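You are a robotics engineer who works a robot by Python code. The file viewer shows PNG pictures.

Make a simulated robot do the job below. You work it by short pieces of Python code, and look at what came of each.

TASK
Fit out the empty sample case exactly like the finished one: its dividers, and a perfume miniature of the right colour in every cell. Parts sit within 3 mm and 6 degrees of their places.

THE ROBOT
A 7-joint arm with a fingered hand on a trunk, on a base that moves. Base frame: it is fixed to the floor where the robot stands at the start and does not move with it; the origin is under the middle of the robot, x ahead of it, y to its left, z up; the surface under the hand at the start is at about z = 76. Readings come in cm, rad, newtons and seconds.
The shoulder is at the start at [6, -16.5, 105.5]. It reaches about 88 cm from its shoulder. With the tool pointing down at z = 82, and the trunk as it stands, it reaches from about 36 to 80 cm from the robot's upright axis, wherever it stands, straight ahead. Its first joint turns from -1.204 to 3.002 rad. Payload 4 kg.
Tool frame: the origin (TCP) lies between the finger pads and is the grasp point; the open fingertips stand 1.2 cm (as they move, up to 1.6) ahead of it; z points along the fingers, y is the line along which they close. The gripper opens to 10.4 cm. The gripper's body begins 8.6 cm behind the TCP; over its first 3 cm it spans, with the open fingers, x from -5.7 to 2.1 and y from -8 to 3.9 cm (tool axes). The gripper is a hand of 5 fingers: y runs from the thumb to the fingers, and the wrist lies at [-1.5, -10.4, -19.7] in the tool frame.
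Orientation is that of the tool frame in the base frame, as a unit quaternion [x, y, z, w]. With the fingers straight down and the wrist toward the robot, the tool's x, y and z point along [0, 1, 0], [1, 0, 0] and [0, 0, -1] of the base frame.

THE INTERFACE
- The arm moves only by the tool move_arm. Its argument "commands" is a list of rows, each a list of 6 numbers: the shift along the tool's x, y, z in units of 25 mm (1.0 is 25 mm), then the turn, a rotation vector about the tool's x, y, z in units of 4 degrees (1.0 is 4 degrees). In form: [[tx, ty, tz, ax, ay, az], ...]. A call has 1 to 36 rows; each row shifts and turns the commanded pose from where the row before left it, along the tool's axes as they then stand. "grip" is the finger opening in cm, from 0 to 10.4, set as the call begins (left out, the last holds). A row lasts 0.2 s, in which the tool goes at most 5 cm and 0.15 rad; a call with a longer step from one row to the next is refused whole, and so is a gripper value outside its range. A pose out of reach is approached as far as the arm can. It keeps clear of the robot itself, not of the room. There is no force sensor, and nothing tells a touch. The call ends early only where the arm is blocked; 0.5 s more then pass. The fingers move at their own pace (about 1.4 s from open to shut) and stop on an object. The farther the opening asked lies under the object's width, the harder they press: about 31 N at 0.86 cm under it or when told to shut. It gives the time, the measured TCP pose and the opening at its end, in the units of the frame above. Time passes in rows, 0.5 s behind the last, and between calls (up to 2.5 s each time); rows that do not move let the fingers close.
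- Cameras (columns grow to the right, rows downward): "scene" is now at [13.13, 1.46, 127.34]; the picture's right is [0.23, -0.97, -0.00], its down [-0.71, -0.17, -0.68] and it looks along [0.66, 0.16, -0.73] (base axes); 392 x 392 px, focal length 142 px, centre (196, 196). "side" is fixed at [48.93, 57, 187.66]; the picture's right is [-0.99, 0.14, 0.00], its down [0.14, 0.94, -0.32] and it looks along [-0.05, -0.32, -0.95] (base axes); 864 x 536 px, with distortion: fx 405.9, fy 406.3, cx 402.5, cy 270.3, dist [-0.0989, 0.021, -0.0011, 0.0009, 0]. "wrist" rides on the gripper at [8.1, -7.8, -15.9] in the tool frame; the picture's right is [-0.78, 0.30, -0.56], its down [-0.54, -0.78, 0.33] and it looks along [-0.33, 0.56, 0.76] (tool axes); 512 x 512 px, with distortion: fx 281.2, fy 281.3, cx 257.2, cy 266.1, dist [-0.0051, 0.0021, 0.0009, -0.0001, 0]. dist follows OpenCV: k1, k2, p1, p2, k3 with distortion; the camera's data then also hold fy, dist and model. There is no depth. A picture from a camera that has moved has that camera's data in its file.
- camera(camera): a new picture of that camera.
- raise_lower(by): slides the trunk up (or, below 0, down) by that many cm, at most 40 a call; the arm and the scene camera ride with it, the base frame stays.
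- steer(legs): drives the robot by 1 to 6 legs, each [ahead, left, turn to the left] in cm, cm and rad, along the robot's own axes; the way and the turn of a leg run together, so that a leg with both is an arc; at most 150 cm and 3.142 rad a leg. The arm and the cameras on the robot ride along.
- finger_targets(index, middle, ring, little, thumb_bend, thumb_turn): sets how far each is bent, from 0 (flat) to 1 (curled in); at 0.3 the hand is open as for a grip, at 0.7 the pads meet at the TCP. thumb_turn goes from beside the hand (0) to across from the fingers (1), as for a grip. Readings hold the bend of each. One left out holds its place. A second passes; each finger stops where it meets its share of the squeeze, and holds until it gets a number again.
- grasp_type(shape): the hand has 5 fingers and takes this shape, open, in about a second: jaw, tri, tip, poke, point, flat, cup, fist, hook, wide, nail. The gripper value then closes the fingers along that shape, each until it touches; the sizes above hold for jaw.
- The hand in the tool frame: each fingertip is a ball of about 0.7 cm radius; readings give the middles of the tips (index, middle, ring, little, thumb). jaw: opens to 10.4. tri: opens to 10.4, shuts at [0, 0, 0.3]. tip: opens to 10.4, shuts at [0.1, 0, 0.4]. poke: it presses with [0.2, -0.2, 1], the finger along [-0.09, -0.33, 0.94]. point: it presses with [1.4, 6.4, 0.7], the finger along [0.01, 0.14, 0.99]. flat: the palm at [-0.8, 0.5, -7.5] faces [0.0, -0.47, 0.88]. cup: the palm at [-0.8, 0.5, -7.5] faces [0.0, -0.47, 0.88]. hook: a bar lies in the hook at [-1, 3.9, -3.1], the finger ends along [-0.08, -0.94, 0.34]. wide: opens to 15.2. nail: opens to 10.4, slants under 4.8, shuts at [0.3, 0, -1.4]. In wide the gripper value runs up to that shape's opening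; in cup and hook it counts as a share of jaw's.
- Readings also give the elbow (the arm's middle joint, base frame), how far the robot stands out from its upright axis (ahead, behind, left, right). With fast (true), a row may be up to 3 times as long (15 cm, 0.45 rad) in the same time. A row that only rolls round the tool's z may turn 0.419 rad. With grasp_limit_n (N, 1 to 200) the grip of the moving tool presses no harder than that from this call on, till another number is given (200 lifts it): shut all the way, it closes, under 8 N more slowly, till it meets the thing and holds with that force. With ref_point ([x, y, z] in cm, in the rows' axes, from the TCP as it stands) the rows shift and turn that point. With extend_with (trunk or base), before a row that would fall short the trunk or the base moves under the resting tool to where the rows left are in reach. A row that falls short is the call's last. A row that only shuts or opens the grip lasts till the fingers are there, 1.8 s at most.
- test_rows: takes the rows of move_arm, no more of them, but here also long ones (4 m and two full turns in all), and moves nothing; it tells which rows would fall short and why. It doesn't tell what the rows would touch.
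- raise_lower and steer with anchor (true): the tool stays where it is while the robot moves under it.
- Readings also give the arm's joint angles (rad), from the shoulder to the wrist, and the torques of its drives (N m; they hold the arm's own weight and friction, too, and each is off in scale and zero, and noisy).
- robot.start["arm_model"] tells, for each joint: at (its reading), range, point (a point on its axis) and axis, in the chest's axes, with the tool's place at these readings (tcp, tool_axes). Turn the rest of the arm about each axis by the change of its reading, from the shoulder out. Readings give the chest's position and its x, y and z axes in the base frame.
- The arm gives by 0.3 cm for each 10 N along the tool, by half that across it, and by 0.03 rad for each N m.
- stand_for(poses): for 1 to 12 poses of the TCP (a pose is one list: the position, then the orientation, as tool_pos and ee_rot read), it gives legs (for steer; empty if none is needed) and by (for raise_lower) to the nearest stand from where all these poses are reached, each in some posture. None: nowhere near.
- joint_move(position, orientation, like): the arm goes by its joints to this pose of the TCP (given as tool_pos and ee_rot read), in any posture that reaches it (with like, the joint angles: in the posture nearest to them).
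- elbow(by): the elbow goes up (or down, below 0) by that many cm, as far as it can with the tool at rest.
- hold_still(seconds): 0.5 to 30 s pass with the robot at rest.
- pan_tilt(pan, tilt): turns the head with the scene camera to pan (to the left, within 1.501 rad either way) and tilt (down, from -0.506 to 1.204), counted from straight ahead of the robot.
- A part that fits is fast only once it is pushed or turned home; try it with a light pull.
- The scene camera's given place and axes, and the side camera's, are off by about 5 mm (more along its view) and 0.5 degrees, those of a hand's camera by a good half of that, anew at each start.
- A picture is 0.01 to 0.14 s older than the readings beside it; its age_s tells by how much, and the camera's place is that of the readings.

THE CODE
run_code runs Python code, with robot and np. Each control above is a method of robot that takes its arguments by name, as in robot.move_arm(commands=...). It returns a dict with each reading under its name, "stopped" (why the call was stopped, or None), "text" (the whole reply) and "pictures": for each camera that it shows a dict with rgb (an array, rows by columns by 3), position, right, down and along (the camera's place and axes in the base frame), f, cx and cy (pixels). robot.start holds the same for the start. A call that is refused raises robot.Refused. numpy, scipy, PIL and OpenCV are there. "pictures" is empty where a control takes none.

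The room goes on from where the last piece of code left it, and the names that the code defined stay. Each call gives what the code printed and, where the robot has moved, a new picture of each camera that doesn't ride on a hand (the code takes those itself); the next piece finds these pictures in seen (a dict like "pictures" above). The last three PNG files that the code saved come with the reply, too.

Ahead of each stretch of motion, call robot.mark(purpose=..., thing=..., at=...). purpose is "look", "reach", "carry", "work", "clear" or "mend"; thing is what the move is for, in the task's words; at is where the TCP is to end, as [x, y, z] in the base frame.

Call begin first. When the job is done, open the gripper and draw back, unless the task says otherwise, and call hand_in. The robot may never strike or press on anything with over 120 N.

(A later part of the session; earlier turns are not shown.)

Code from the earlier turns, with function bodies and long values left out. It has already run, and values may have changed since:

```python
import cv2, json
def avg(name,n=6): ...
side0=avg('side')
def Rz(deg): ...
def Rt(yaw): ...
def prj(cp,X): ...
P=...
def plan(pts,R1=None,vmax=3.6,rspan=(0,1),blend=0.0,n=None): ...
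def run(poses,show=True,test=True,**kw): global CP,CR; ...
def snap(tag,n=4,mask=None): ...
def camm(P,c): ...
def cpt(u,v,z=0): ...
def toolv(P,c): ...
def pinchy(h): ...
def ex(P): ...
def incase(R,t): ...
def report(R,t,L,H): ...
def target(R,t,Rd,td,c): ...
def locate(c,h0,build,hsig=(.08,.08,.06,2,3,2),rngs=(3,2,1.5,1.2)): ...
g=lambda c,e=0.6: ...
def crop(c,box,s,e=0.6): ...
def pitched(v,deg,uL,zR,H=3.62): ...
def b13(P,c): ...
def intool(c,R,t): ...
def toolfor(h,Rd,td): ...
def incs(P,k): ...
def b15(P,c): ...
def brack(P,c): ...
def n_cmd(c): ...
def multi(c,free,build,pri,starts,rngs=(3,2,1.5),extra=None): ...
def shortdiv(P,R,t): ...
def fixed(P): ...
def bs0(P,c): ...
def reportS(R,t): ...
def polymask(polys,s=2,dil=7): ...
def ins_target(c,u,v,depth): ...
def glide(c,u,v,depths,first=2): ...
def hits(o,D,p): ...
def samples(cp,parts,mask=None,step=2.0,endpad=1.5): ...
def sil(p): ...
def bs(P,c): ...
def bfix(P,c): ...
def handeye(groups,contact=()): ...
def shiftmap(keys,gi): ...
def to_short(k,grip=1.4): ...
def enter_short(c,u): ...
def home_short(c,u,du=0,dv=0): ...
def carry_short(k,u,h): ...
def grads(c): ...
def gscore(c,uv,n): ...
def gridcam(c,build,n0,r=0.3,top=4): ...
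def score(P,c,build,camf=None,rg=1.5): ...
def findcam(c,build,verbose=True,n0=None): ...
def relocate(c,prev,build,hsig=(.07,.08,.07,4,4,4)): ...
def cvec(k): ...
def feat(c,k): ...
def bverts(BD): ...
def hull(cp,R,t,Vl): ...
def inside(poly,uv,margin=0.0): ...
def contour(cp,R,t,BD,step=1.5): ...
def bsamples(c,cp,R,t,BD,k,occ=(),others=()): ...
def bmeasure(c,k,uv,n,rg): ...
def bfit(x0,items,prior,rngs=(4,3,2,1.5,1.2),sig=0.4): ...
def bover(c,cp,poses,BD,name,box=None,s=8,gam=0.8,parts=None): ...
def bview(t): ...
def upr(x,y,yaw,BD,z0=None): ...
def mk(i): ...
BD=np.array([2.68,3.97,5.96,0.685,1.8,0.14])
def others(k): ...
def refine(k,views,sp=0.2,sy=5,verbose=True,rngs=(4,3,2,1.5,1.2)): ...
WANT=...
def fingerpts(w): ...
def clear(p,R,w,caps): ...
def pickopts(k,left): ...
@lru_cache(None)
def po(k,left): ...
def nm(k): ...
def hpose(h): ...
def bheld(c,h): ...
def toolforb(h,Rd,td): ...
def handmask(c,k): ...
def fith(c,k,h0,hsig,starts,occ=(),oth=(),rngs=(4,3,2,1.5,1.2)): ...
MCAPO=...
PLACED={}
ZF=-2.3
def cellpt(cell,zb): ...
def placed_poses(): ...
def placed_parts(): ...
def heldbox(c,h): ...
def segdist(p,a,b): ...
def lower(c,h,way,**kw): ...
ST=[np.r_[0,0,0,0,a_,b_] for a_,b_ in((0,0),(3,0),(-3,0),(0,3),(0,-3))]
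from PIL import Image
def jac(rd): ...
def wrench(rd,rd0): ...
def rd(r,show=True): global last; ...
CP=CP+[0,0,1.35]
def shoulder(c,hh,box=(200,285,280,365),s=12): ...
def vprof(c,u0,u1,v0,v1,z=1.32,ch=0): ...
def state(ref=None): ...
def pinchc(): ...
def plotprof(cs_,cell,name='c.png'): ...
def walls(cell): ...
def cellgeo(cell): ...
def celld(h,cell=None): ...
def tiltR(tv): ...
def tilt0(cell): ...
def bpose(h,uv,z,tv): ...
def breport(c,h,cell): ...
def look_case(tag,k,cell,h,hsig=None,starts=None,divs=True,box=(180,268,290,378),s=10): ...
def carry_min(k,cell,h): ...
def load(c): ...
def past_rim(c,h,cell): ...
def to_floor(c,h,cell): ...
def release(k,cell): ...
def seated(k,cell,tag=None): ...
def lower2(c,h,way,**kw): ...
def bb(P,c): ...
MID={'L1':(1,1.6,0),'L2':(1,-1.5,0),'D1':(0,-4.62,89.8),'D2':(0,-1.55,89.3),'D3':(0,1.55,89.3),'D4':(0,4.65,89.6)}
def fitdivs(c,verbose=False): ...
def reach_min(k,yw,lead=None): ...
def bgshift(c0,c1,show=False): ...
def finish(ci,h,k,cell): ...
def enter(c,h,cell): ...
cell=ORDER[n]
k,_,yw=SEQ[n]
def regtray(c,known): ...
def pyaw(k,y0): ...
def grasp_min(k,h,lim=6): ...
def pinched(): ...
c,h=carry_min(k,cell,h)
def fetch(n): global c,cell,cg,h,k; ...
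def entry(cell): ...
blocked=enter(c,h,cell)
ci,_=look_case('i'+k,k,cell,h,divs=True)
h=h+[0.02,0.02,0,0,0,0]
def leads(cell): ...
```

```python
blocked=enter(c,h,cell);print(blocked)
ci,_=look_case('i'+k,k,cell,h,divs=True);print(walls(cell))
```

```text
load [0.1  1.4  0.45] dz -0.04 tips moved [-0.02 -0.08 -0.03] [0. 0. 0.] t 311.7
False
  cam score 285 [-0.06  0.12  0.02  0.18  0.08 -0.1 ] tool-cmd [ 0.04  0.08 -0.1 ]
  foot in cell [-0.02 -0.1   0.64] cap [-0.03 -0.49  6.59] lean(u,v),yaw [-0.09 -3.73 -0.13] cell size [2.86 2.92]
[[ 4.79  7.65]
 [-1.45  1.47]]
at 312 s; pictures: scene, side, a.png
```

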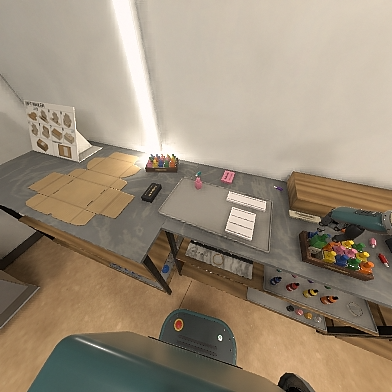

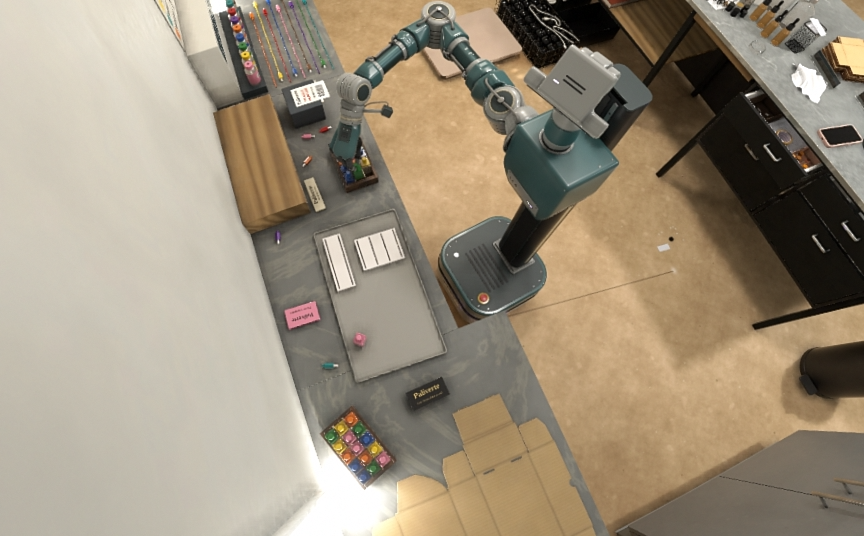

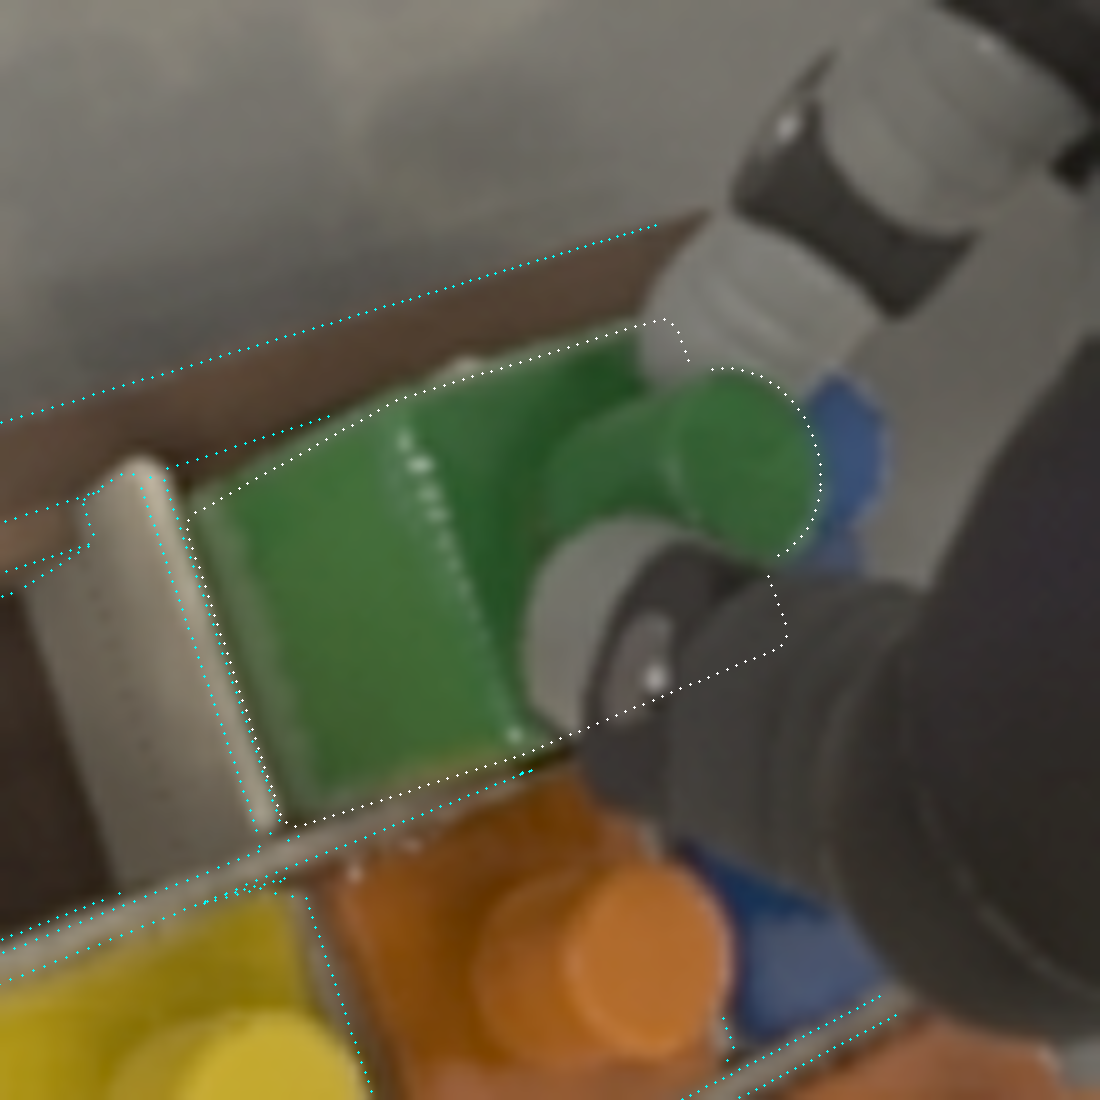

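```python
h1=h+[0,0,0,0,1.3,0]
hi=fith(ci,k,h1,np.array([.03,.03,.02,1,1.5,0.4]),[np.zeros(6)],occ=fixed(P),oth=placed_poses());breport(ci,hi,cell);breport(ci,h1,cell)
Image.fromarray(np.hstack([shoulder(ci,h1,(190,290,270,370),11),shoulder(c,h,(190,290,270,370),11)])).save('a.png')
```

```text
h [ -0.05   0.06   0.43 -45.78   0.15   1.23] sd [0.02 0.02 0.02 0.83 0.6  0.37] [('iG2', 59, 42.1, 0.14)]
  foot in cell [ 0.09 -0.01  0.66] cap [-0.03 -0.51  6.59] lean(u,v),yaw [-1.18 -4.76 -0.28] cell size [2.86 2.92]
  foot in cell [ 0.07 -0.01  0.65] cap [-0.03 -0.49  6.59] lean(u,v),yaw [-1.01 -4.66 -0.14] cell size [2.86 2.92]
at 312 s; pictures: a.png
```

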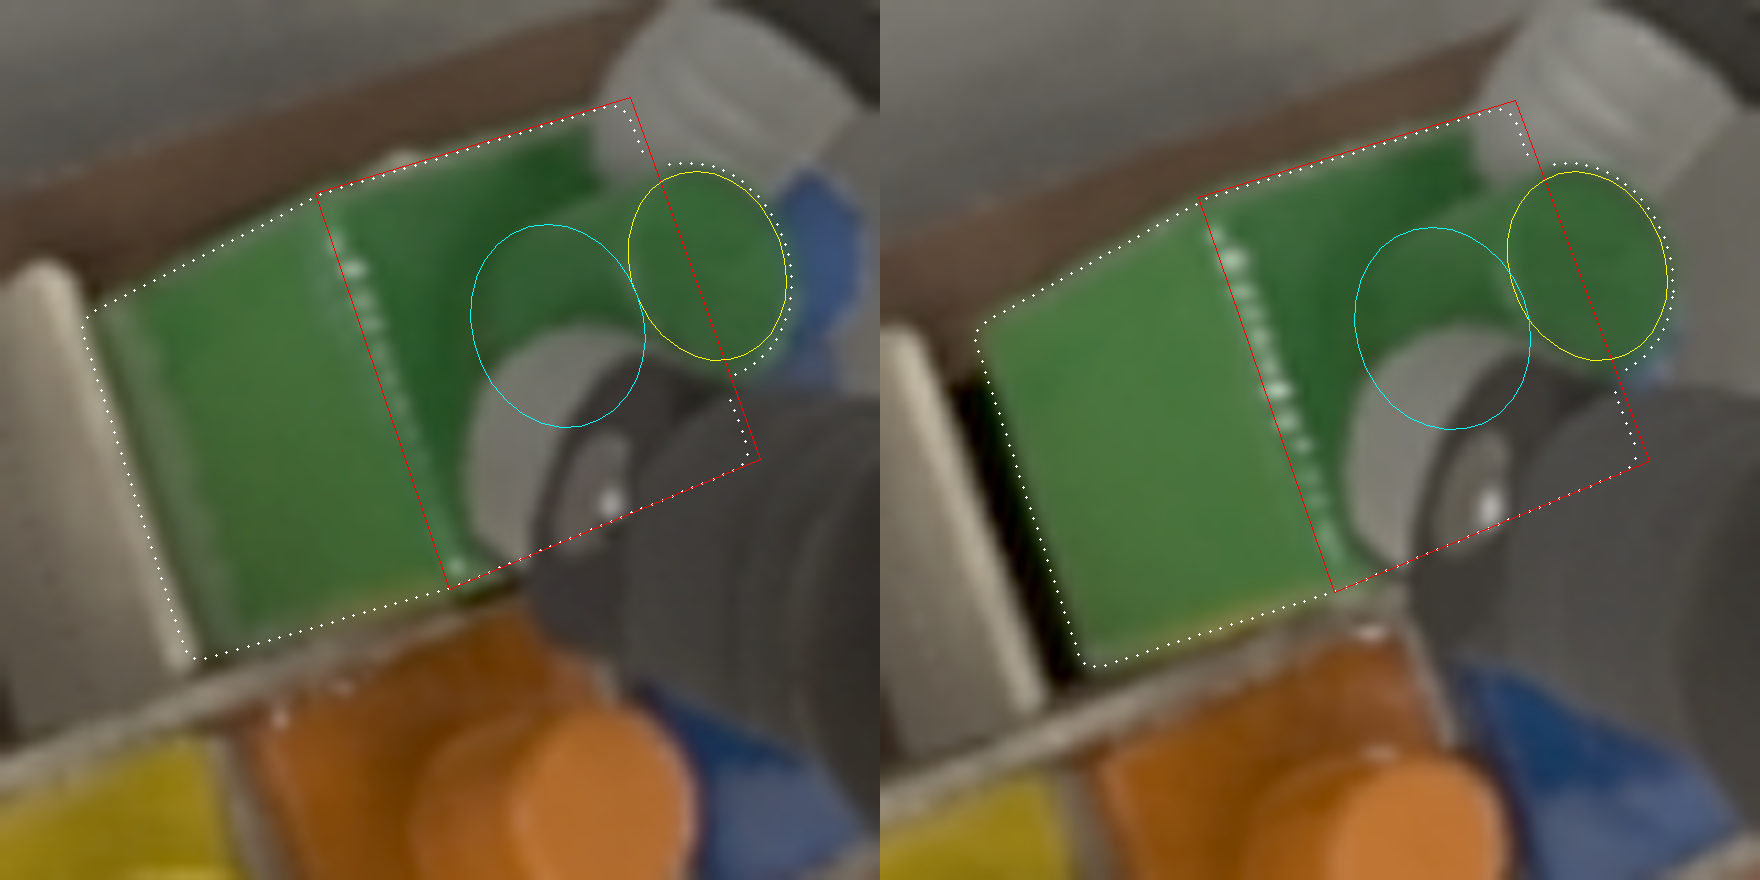

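```python
h=hi;ok=finish(ci,h,k,cell)
```

```text
load [ 0.32 -0.47  1.62] dz 0.17 tips moved [-0.07  0.18 -0.02] [0. 0. 0.] t 312.6
  load [ 2.25  0.72 -0.47] dz 0.12 tips moved [-0.09  0.01 -0.06] [0. 0. 0.] t 313.6
  cam score 283 [ 0.04  0.12  0.08  0.09  0.26 -0.16] tool-cmd [-0.04  0.13 -0.07]
  seated (u,v,z,yaw) [-0.05  0.01 -0.05 -0.14] [0.02 0.08 0.1  1.39] [('rG2', 30, 22.8, 0.15)]
at 315 s; pictures: scene, side, b.png
```

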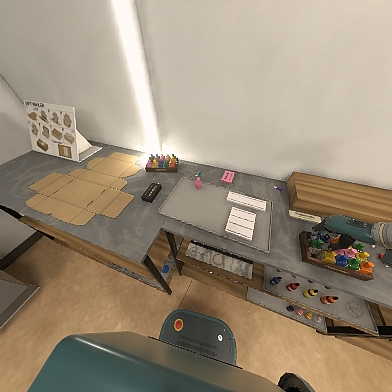

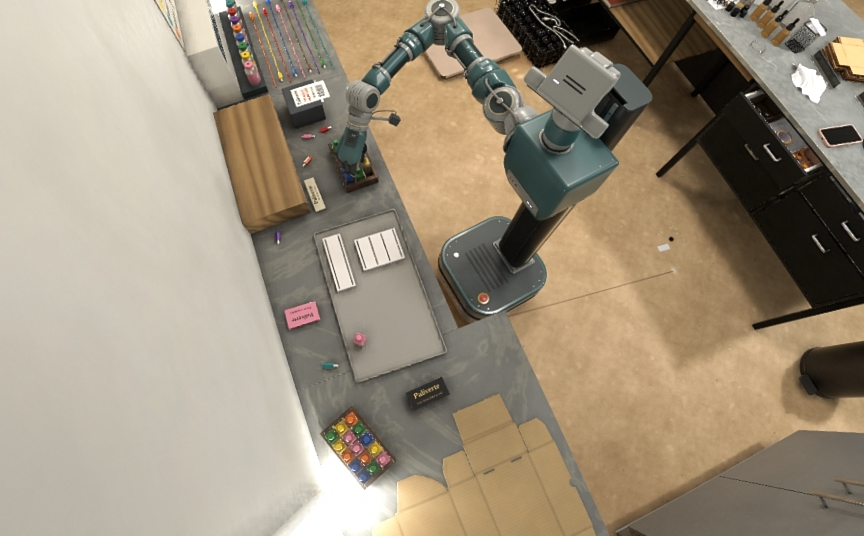

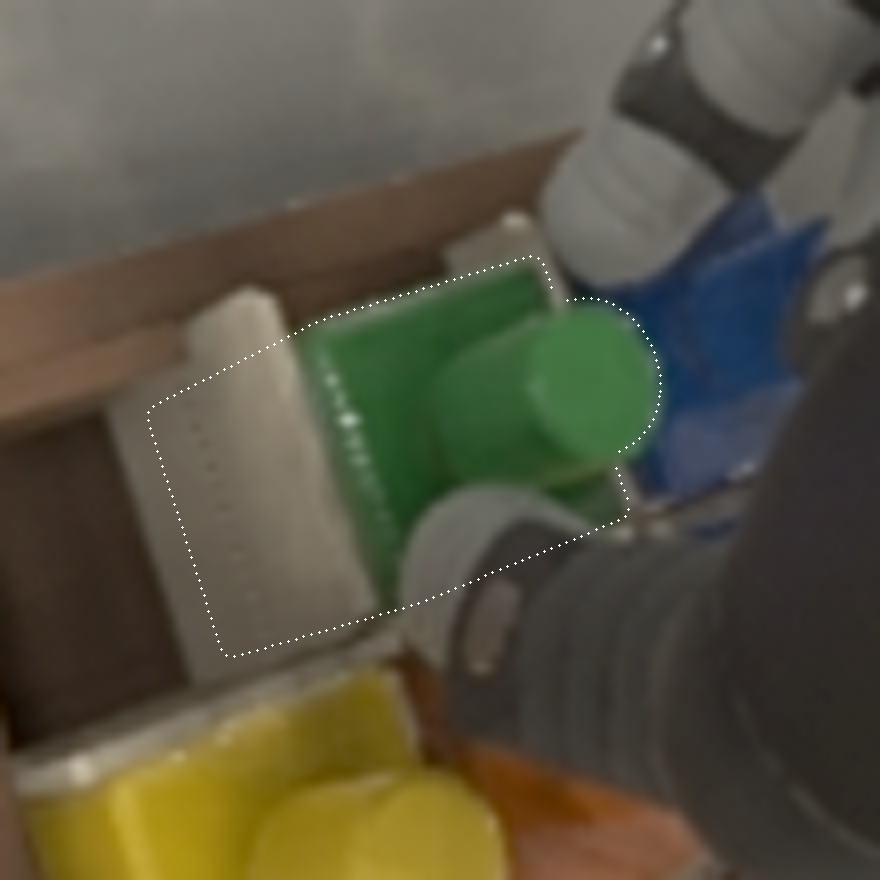

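```python
fetch(14)
```

```text
14 (2, 1) P3 16.10515808549809 [57.35 37.89 61.11] (array([0., 0.]), array([-1., -1.])) P
t 319.5 cmd [57.39 38.04 82.28] dev [-0.09  0.11  0.02] drot [-0.11  0.23  0.16] open 2.1 stop None q [1.351, 0.051, -1.339, 1.237, 0.688, -1.464, 1.203] chest z 105.58
  h [-0.12 -0.09  0.38 45.12 -0.06 -0.16] sd [0.03 0.03 0.05 1.22 0.26 0.27] [('gP3', 79, 54.6, 0.17)]
open 1.03 t 320.7
tips [0.1, 1.02, 0.47] [-0.92, -0.28, -5.11] [0.07, -1.49, 0.3] bend [0.67, 0.95, 0.97, 0.98, 0.65, 1.0]
  h [-0.17  0.08  0.38 46.45  0.07 -0.37] sd [0.05 0.04 0.04 1.18 0.52 0.59] [('cP3', 79, 54.9, 0.18)]
near False False
t 325.2 cmd [ 48.79 -12.73  86.94] dev [ 0.07 -0.04 -0.13] drot [ 0.17  0.11 -0.07] open 0.93 stop None q [1.073, 1.787, -1.107, 2.169, 1.815, -0.855, -0.302] chest z 105.45
open 0.93
tips [0.1, 1.02, 0.47] [-0.82, -0.19, -5.82] [0.07, -1.49, 0.3] bend [0.67, 1.0, 1.0, 1.0, 0.65, 1.0]
  cam score 301 [-0.01  0.26  0.05  0.09  0.24 -0.17] tool-cmd [ 0.03  0.03 -0.05]
  h [-0.17  0.06  0.38 45.57  0.09  1.89] sd [0.04 0.04 0.05 1.27 0.52 0.59] [('hP3', 82, 55.1, 0.18)]
  foot in cell [0.11 0.23 1.86] cap [0.2  0.17 7.82] lean(u,v),yaw [ 0.89 -0.53 -1.02] cell size [2.86 2.88]
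at 325 s; pictures: scene, side, b.png, a.png
```

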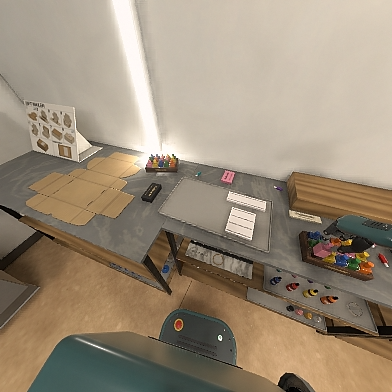

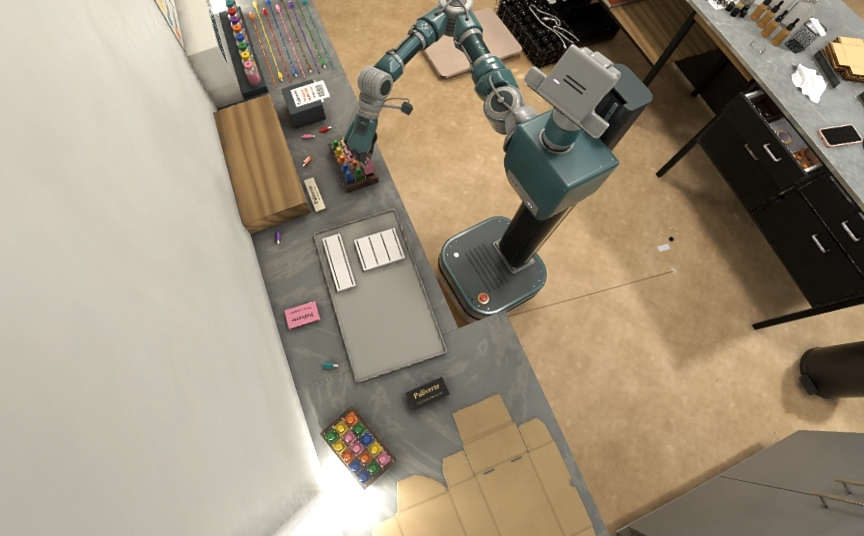

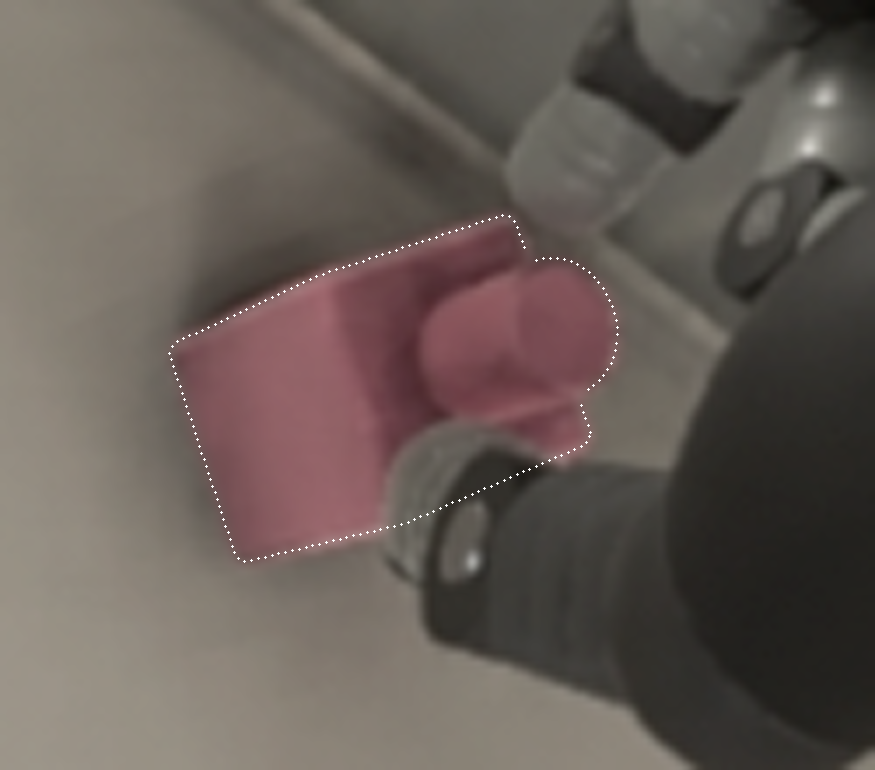

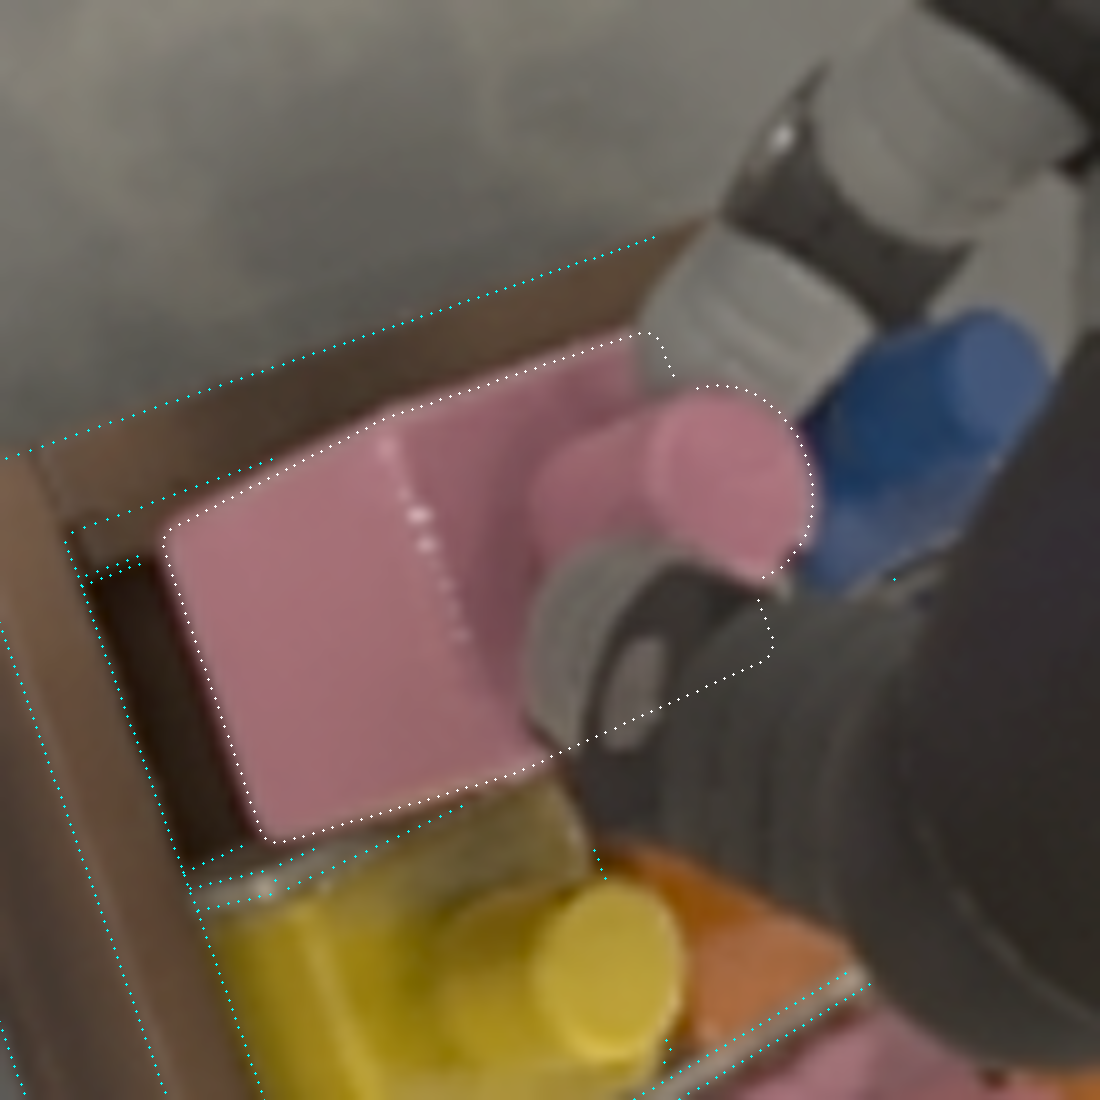

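```python
blocked=enter(c,h,cell);print(blocked)
ci,hi=look_case('i'+k,k,cell,h,[.05,.05,.03,2,1.5,1.5],ST[:1]);print(walls(cell))
```

```text
load [ 1.59  0.72 -2.91] dz 0.05 tips moved [0. 0. 0.] [0. 0. 0.] t 326.3
False
  cam score 303 [ 0.09  0.26  0.1   0.19  0.28 -0.28] tool-cmd [ 0.07  0.07 -0.06]
  h [-0.17  0.07  0.38 45.68  2.27  2.38] sd [0.03 0.03 0.03 1.05 0.46 0.51] [('iP3', 84, 55.2, 0.22)]
  foot in cell [0.08 0.05 0.8 ] cap [-0.06 -0.14  6.75] lean(u,v),yaw [-1.33 -1.83  0.13] cell size [2.87 2.9 ]
[[4.78 7.65]
 [1.65 4.55]]
at 326 s; pictures: scene, side, a.png
```

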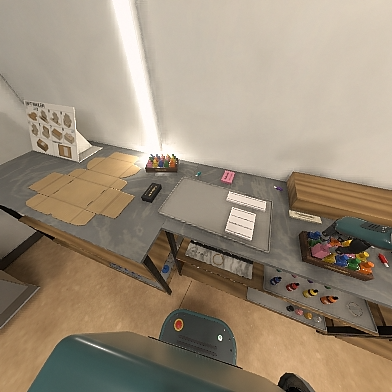

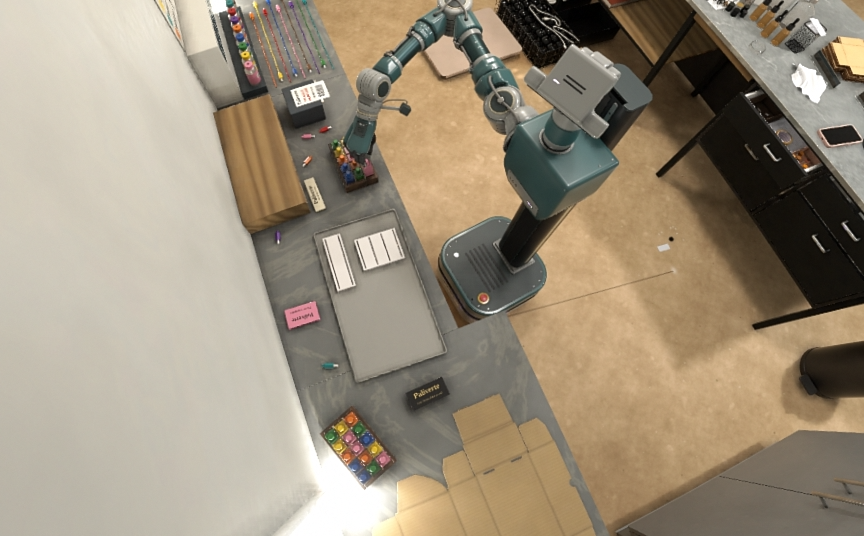

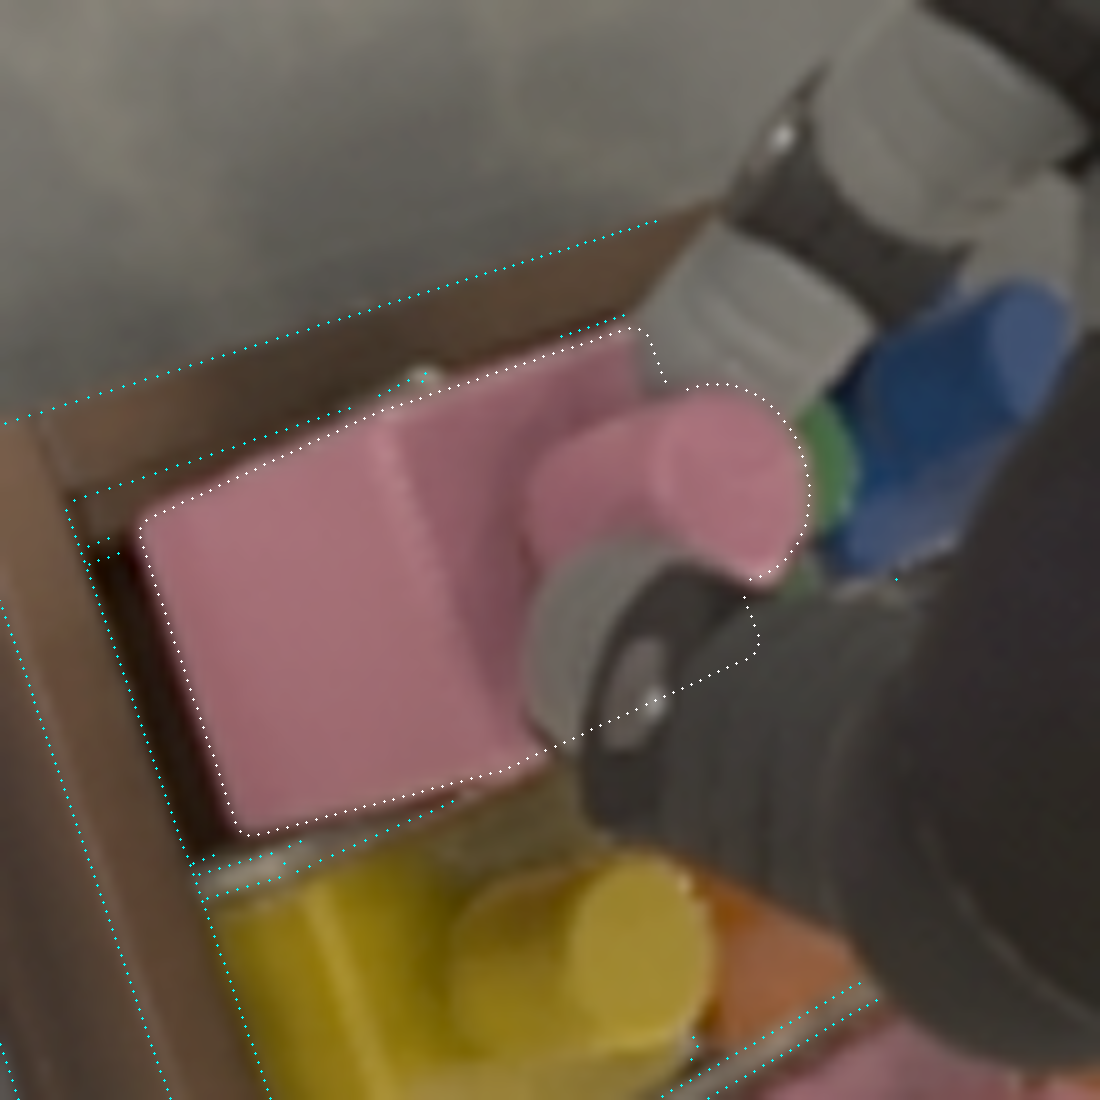

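```python
h=hi;cc,_=cellgeo(cell);s_=cc+[-0.16,-0.1];z0_=np.zeros(2)
lower2(ci,h,[(s_,0.45,z0_),(s_,0.1,z0_),(s_,-0.45,z0_)])
if load(ci): print('BLOCKED at the rim')
elif to_floor(ci,h,cell): print('BLOCKED near the floor')
else: release(k,cell);cr=seated(k,cell)
```

```text
load [-2.01 -2.24  2.86] dz 0.06 tips moved [0. 0. 0.] [0.06 0.12 0.01] t 327.3
  load [1.7  0.99 1.42] dz 0.18 tips moved [0. 0. 0.] [0.06 0.12 0.01] t 328.2
  cam score 285 [-0.12  0.16  0.17  0.1   0.17 -0.12] tool-cmd [-0.01  0.12 -0.01]
  seated (u,v,z,yaw) [ 0.06  0.02  0.16 -0.69] [0.02 0.08 0.09 1.29] [('rP3', 49, 27.4, 0.29)]
at 330 s; pictures: scene, side, b.png
```

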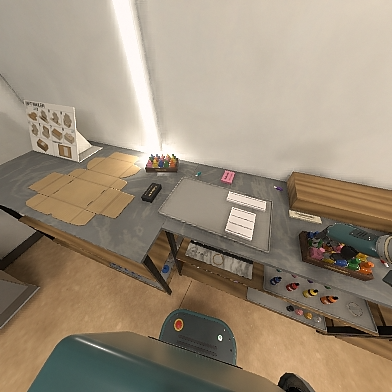

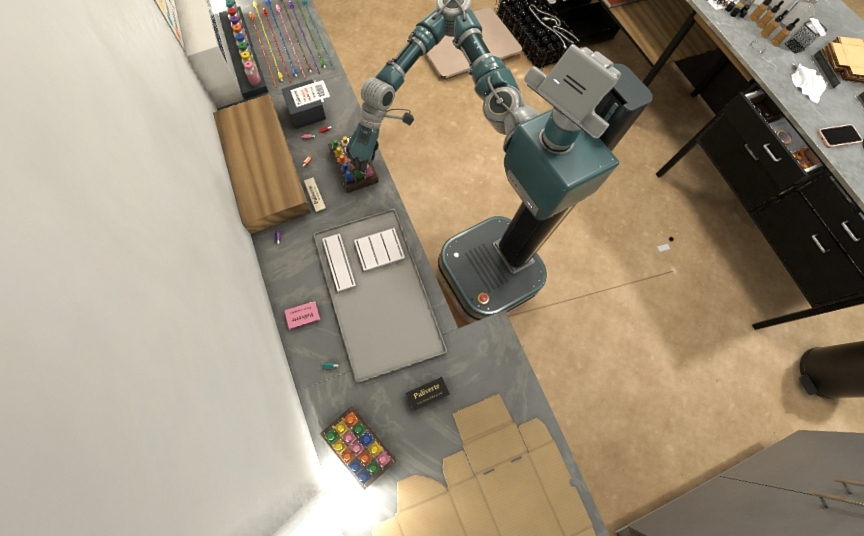

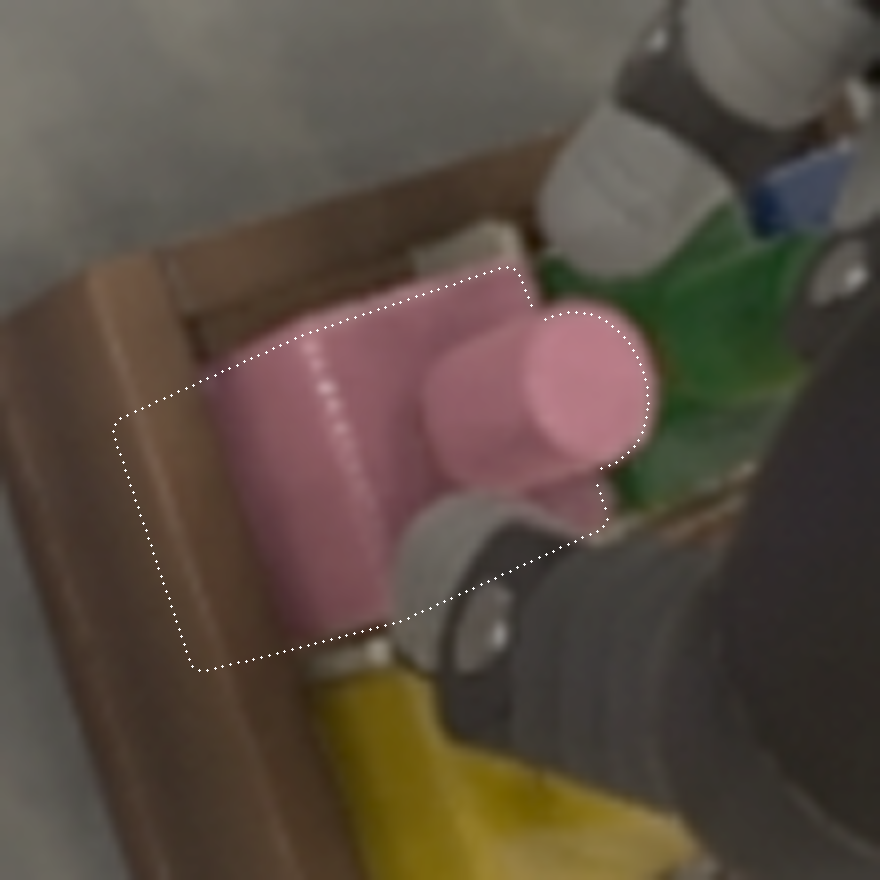

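```python
pts_=np.array([cpt(3.1*i_+a_,3.1*j_+b_,z_) for i_ in range(-2,3) for j_ in(-1,0,1) for a_,b_,z_ in((0,0,3.66),(1.3,1.3,1.3),(-1.3,-1.3,1.3),(-1.3,1.3,1.3))])
p_now,R_now=toolv(P,cr);o_now,Rc_now=camm(P,cr);mo=R_now.T@(o_now-p_now);mR=R_now.T@Rc_now
best=[]
for x_ in range(40,54,2):
  for y_ in range(-32,-10,2):
    for z_ in (92,95,98):
      for yw_ in (10,20,30,40,50,58):
        p_=np.array([x_,y_,z_],float);R_=Rt(yw_);uv_=prj((p_+R_@mo,R_@mR),pts_)
        if (uv_<12).any() or (uv_>500).any():continue
        ii=uv_.round().astype(int)
        if MCAPO[ii[:,1],ii[:,0]].any():continue
        best.append((np.linalg.norm(p_-CP)+0.12*abs(58-yw_),x_,y_,z_,yw_))
best.sort();print(best[:8]);print(CP)
```

```text
[(np.float64(12.58657243934571), 52, -14, 95, 58), (np.float64(12.907040080895648), 52, -16, 95, 58), (np.float64(13.539822252001308), 52, -12, 95, 50), (np.float64(13.54657243934571), 52, -14, 95, 50), (np.float64(15.24712345833248), 50, -12, 98, 58), (np.float64(15.252693258325964), 50, -14, 98, 58), (np.float64(15.50378054010155), 52, -12, 98, 58), (np.float64(15.509258167771316), 52, -14, 98, 58)]
[ 49.03 -12.96  82.81]
at 330 s; pictures: none, as the robot has not moved
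```

```python
END=np.array([50.,-14.,98.])
robot.mark(purpose='clear',thing='sample case',at=list(END))
ps_=plan([np.r_[CP[:2],88.],END],Rt(58),vmax=3.6,blend=2.0,rspan=(0.3,1))
i_=next(j_ for j_,(p_,_) in enumerate(ps_) if p_[2]>87)+1
print([p_.round(1) for p_,_ in ps_],i_)
run(ps_[:i_],test=False,show=False)
run(ps_[i_:]+[ps_[-1]],grip=8.0,test=False)
cf=snap('final',n=6,mask=None);P['n_final']=n_cmd(cf)*0.6
Image.fromarray((255*(cf['rgb']/255)**0.75).astype(np.uint8)).resize((1280,1280),Image.BICUBIC).save('a.png')
sd_=avg('side',6)
Image.fromarray(np.hstack([np.array(Image.fromarray(sd_['rgb'][120:205,312:397]).resize((765,765),Image.BICUBIC)),np.array(Image.fromarray(sd_['rgb'][403:493,313:403]).resize((765,765),Image.BICUBIC))])).save('b.png')
```

```text
[array([ 49. , -13. ,  83.6]), array([ 49. , -13. ,  85.8]), array([ 49.1, -13.1,  88.9]), array([ 49.4, -13.4,  92. ]), array([ 49.7, -13.7,  95.1]), array([ 49.9, -13.9,  97.3]), array([ 50., -14.,  98.])] 3
t 332.5 cmd [ 50. -14.  98.] dev [ 0.19 -0.07 -0.27] drot [0.39 0.13 0.06] open 7.98 stop None q [1.206, 1.693, -0.843, 2.016, 1.958, -1.258, -0.29] chest z 105.33
at 332 s; pictures: scene, side, a.png, b.png
```

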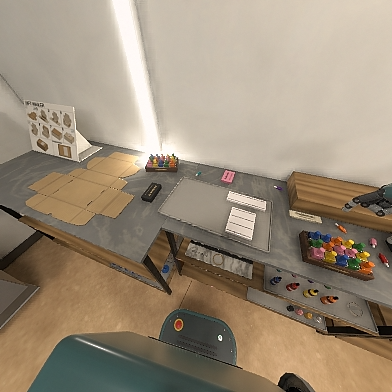

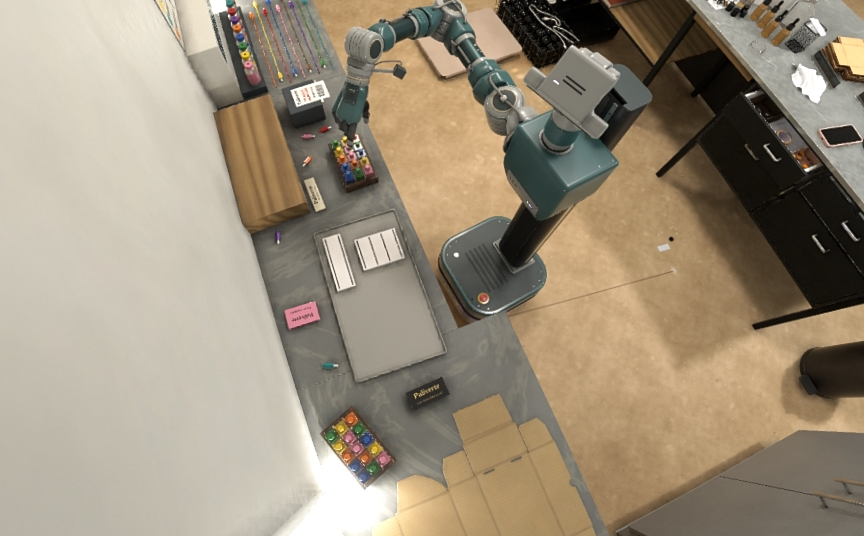

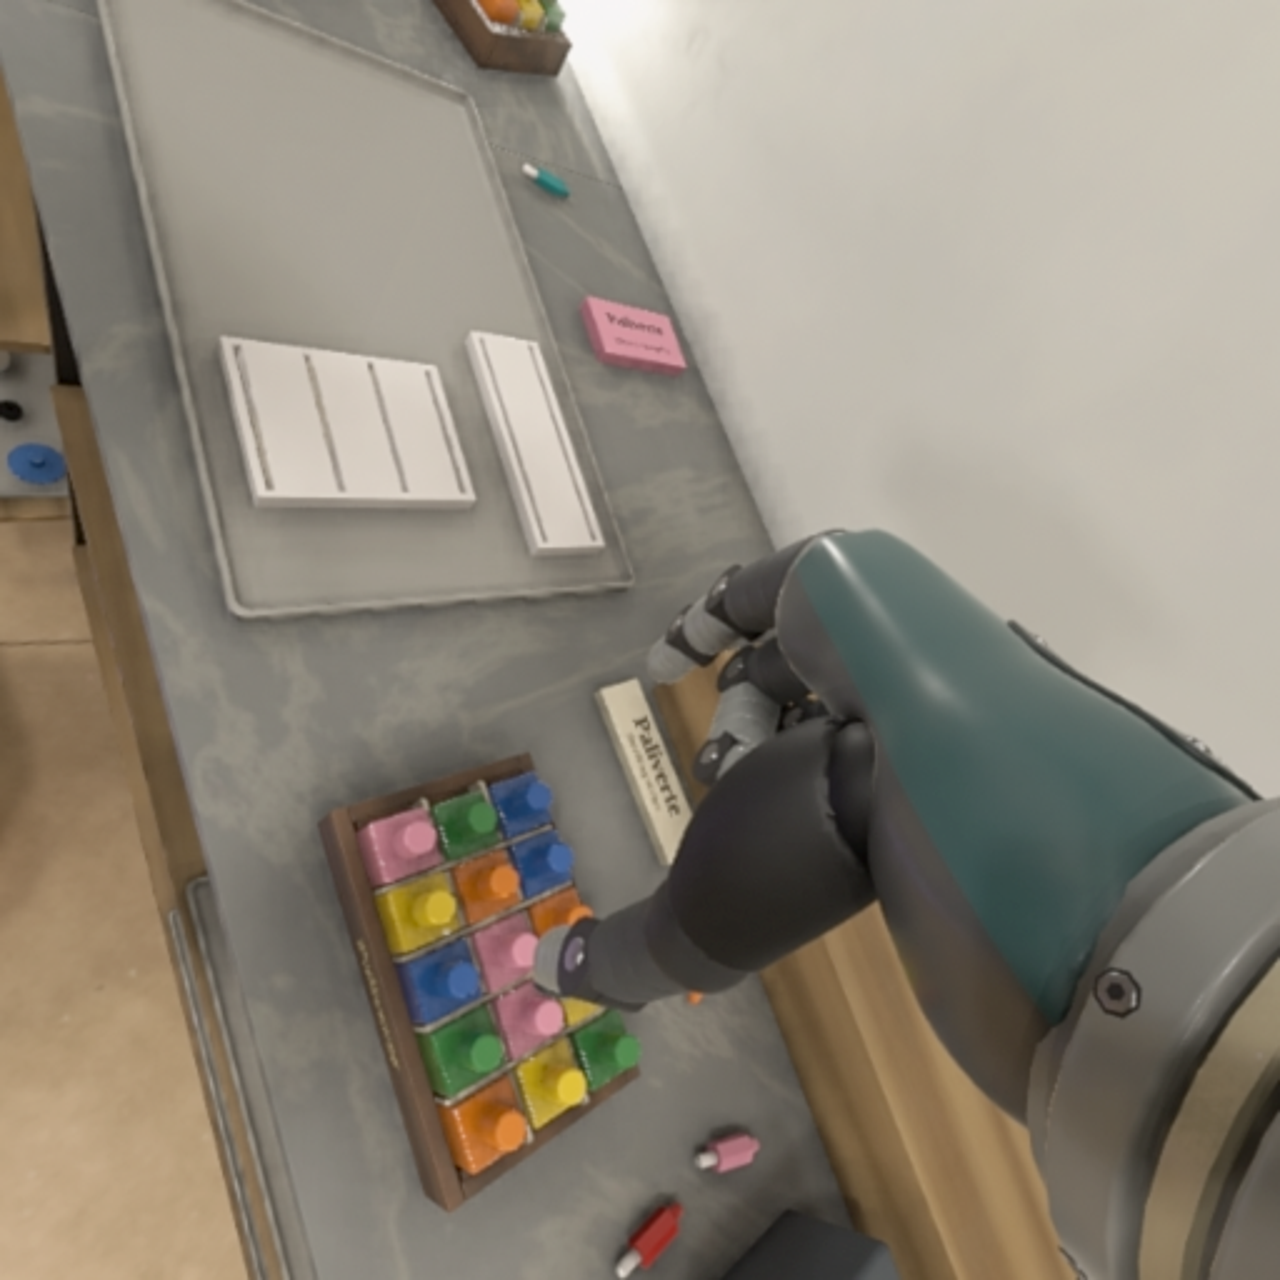

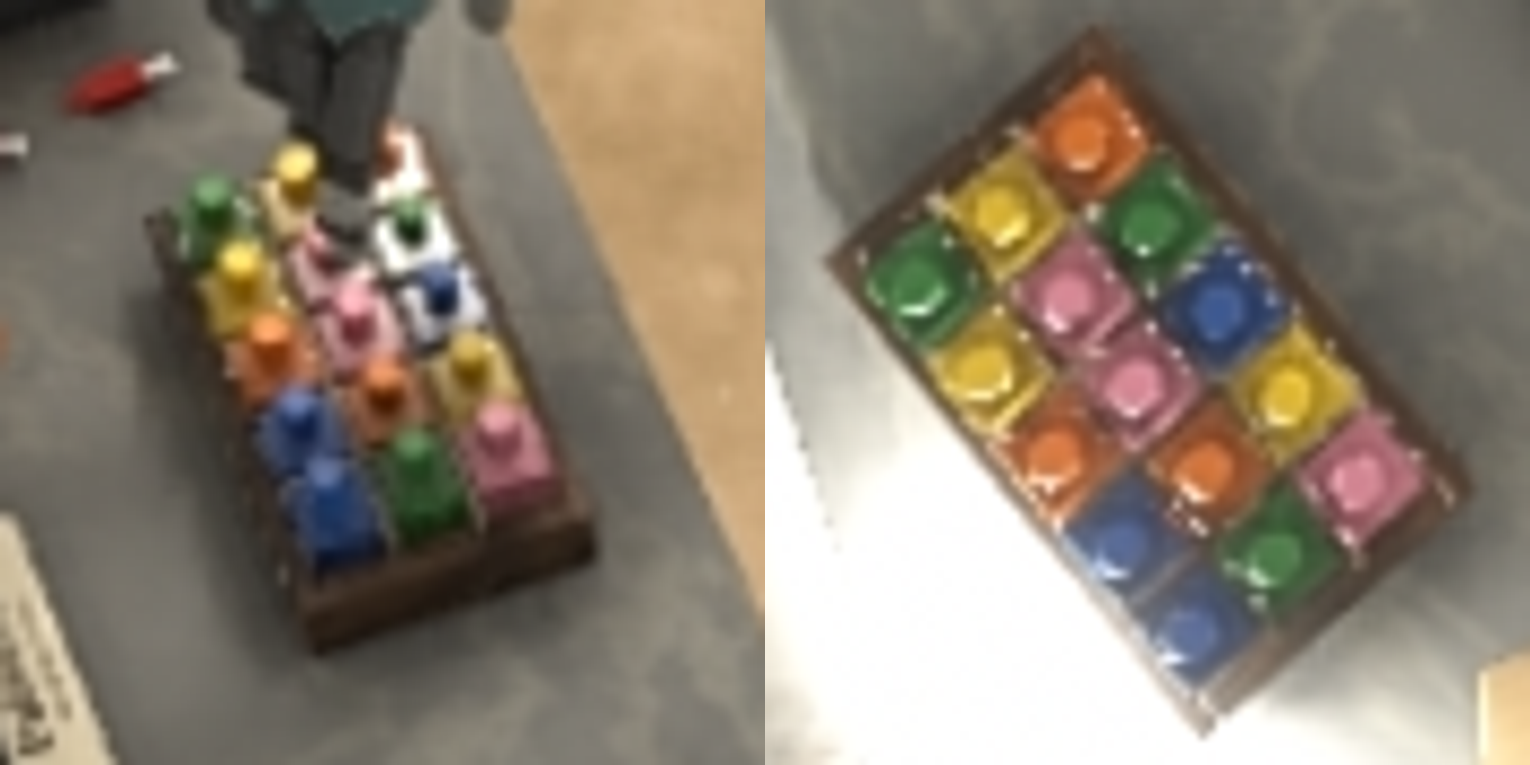

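```python
m_=np.zeros((512,512),np.uint8)
cv2.fillPoly(m_,[np.array([(210,385),(214,370),(232,364),(262,348),(280,312),(512,250),(512,512),(330,400),(290,392),(255,407),(225,402)],np.int32)],1)
cf['mask']=m_>0
b_=lambda P,c:fixed(P)+placed_parts();findcam(cf,b_);fitdivs(cf);cp_=camm(P,cf)
for cell_,k_ in PLACED.items():
    fn_=lambda x:(Rz(P['case'][3]+x[3]),cpt(3.1*cell_[0]+x[0],3.1*cell_[1]+x[1],ZF+BD[2]+x[2]),BD)
    try:
        x_,s_,inf_=bfit(np.zeros(4),[(cf,cp_,k_,fn_,fixed(P),[o for o in placed_poses() if o[0]!=k_])],lambda x:x/[.12,.12,.5,4],rngs=(2,1.5,1.2))
        print(cell_,k_,WANT[cell_],x_,s_,inf_[0][1:] if inf_ else None)
    except Exception as e_: print(cell_,k_,'hidden')
print({k_:P[k_][:4] for k_ in MID})
box_=(120,290,270,490);s=7;im_=crop(cf,box_,s,0.7).copy();an=np.linspace(0,6.283,24)
for cell_,k_ in PLACED.items():
    q_=(prj(cp_,np.array([cpt(3.1*cell_[0]+.66*np.cos(a_),3.1*cell_[1]+.66*np.sin(a_),ZF+BD[2]-.05) for a_ in an]))-box_[:2]+.5)*s-.5
    for p_ in q_:cv2.circle(im_,(int(p_[0]),int(p_[1])),1,(255,255,255),-1)
Image.fromarray(im_).save('a.png')
d_=np.abs(sd_['rgb'].astype(int)-side0['rgb'].astype(int)).max(2)
Image.fromarray(np.hstack([side0['rgb'][40:520,200:500],sd_['rgb'][40:520,200:500]])).resize((1500,1200),Image.BICUBIC).save('b.png')
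```

```text
cam score 269 [-0.03  0.26  0.05  0.07  0.3  -0.33] tool-cmd [ 0.15  0.11 -0.13]
(-2, -1) G1 G [-0.01 -0.01  0.08 -0.21] [0.07 0.1  0.17 2.56] (22, 19.7, 0.1)
(-2, 0) Y1 Y [-0.01 -0.01 -0.02 -0.48] [0.07 0.09 0.19 2.2 ] (27, 23.2, 0.16)
(-2, 1) O2 O [-0.01 -0.01 -0.01 -0.64] [0.08 0.07 0.21 1.76] (27, 24.5, 0.14)
(-1, -1) Y2 Y [ 0.   -0.02  0.19  0.09] [0.07 0.1  0.27 3.25] (9, 8.7, 0.03)
(-1, 0) P1 P [ 0.01 -0.01  0.04  0.45] [0.06 0.09 0.21 2.56] (19, 16.1, 0.06)
(-1, 1) G3 G [ 0.06 -0.06  0.07  0.73] [0.07 0.08 0.24 2.05] (28, 20.8, 0.22)
(0, -1) O1 O [ 0.03 -0.01  0.02  0.77] [0.08 0.11 0.24 3.57] (8, 6.6, 0.2)
(0, 0) P2 P [-0.04  0.02 -0.12 -0.42] [0.07 0.1  0.28 3.53] (11, 5.9, 0.07)
(0, 1) B1 B [ 0.03 -0.01 -0.07 -0.7 ] [0.05 0.09 0.25 1.37] (32, 28.7, 0.09)
(1, -1) B2 B [-0.01 -0.02 -0.02 -2.3 ] [0.03 0.11 0.2  1.36] (40, 34.5, 0.11)
(1, 0) O3 O [0.01 0.   0.12 1.07] [0.03 0.1  0.23 1.36] (35, 30.9, 0.13)
(1, 1) Y3 Y [0.03 0.08 0.2  1.01] [0.02 0.09 0.25 1.28] (47, 36.8, 0.25)
(2, -1) B3 B [0.05 0.05 0.08 1.02] [0.02 0.11 0.2  1.64] (38, 33.1, 0.23)
(2, 0) G2 G [-0.03  0.03  0.03  0.35] [0.03 0.1  0.23 1.99] (41, 23.4, 0.24)
(2, 1) P3 P [ 0.01  0.    0.38 -0.28] [0.02 0.09 0.25 1.35] (48, 33.0, 0.19)
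{'L1': array([0.02, 1.55, 1.34, 0.12]), 'L2': array([-0.02, -1.54,  1.32, -0.02]), 'D1': array([-4.64,  0.03,  1.32, 89.67]), 'D2': array([-1.54,  0.02,  1.32, 89.69]), 'D3': array([ 1.57,  0.03,  1.32, 90.18]), 'D4': array([ 4.64, -0.05,  1.32, 89.75])}
at 332 s; pictures: a.png, b.png
```

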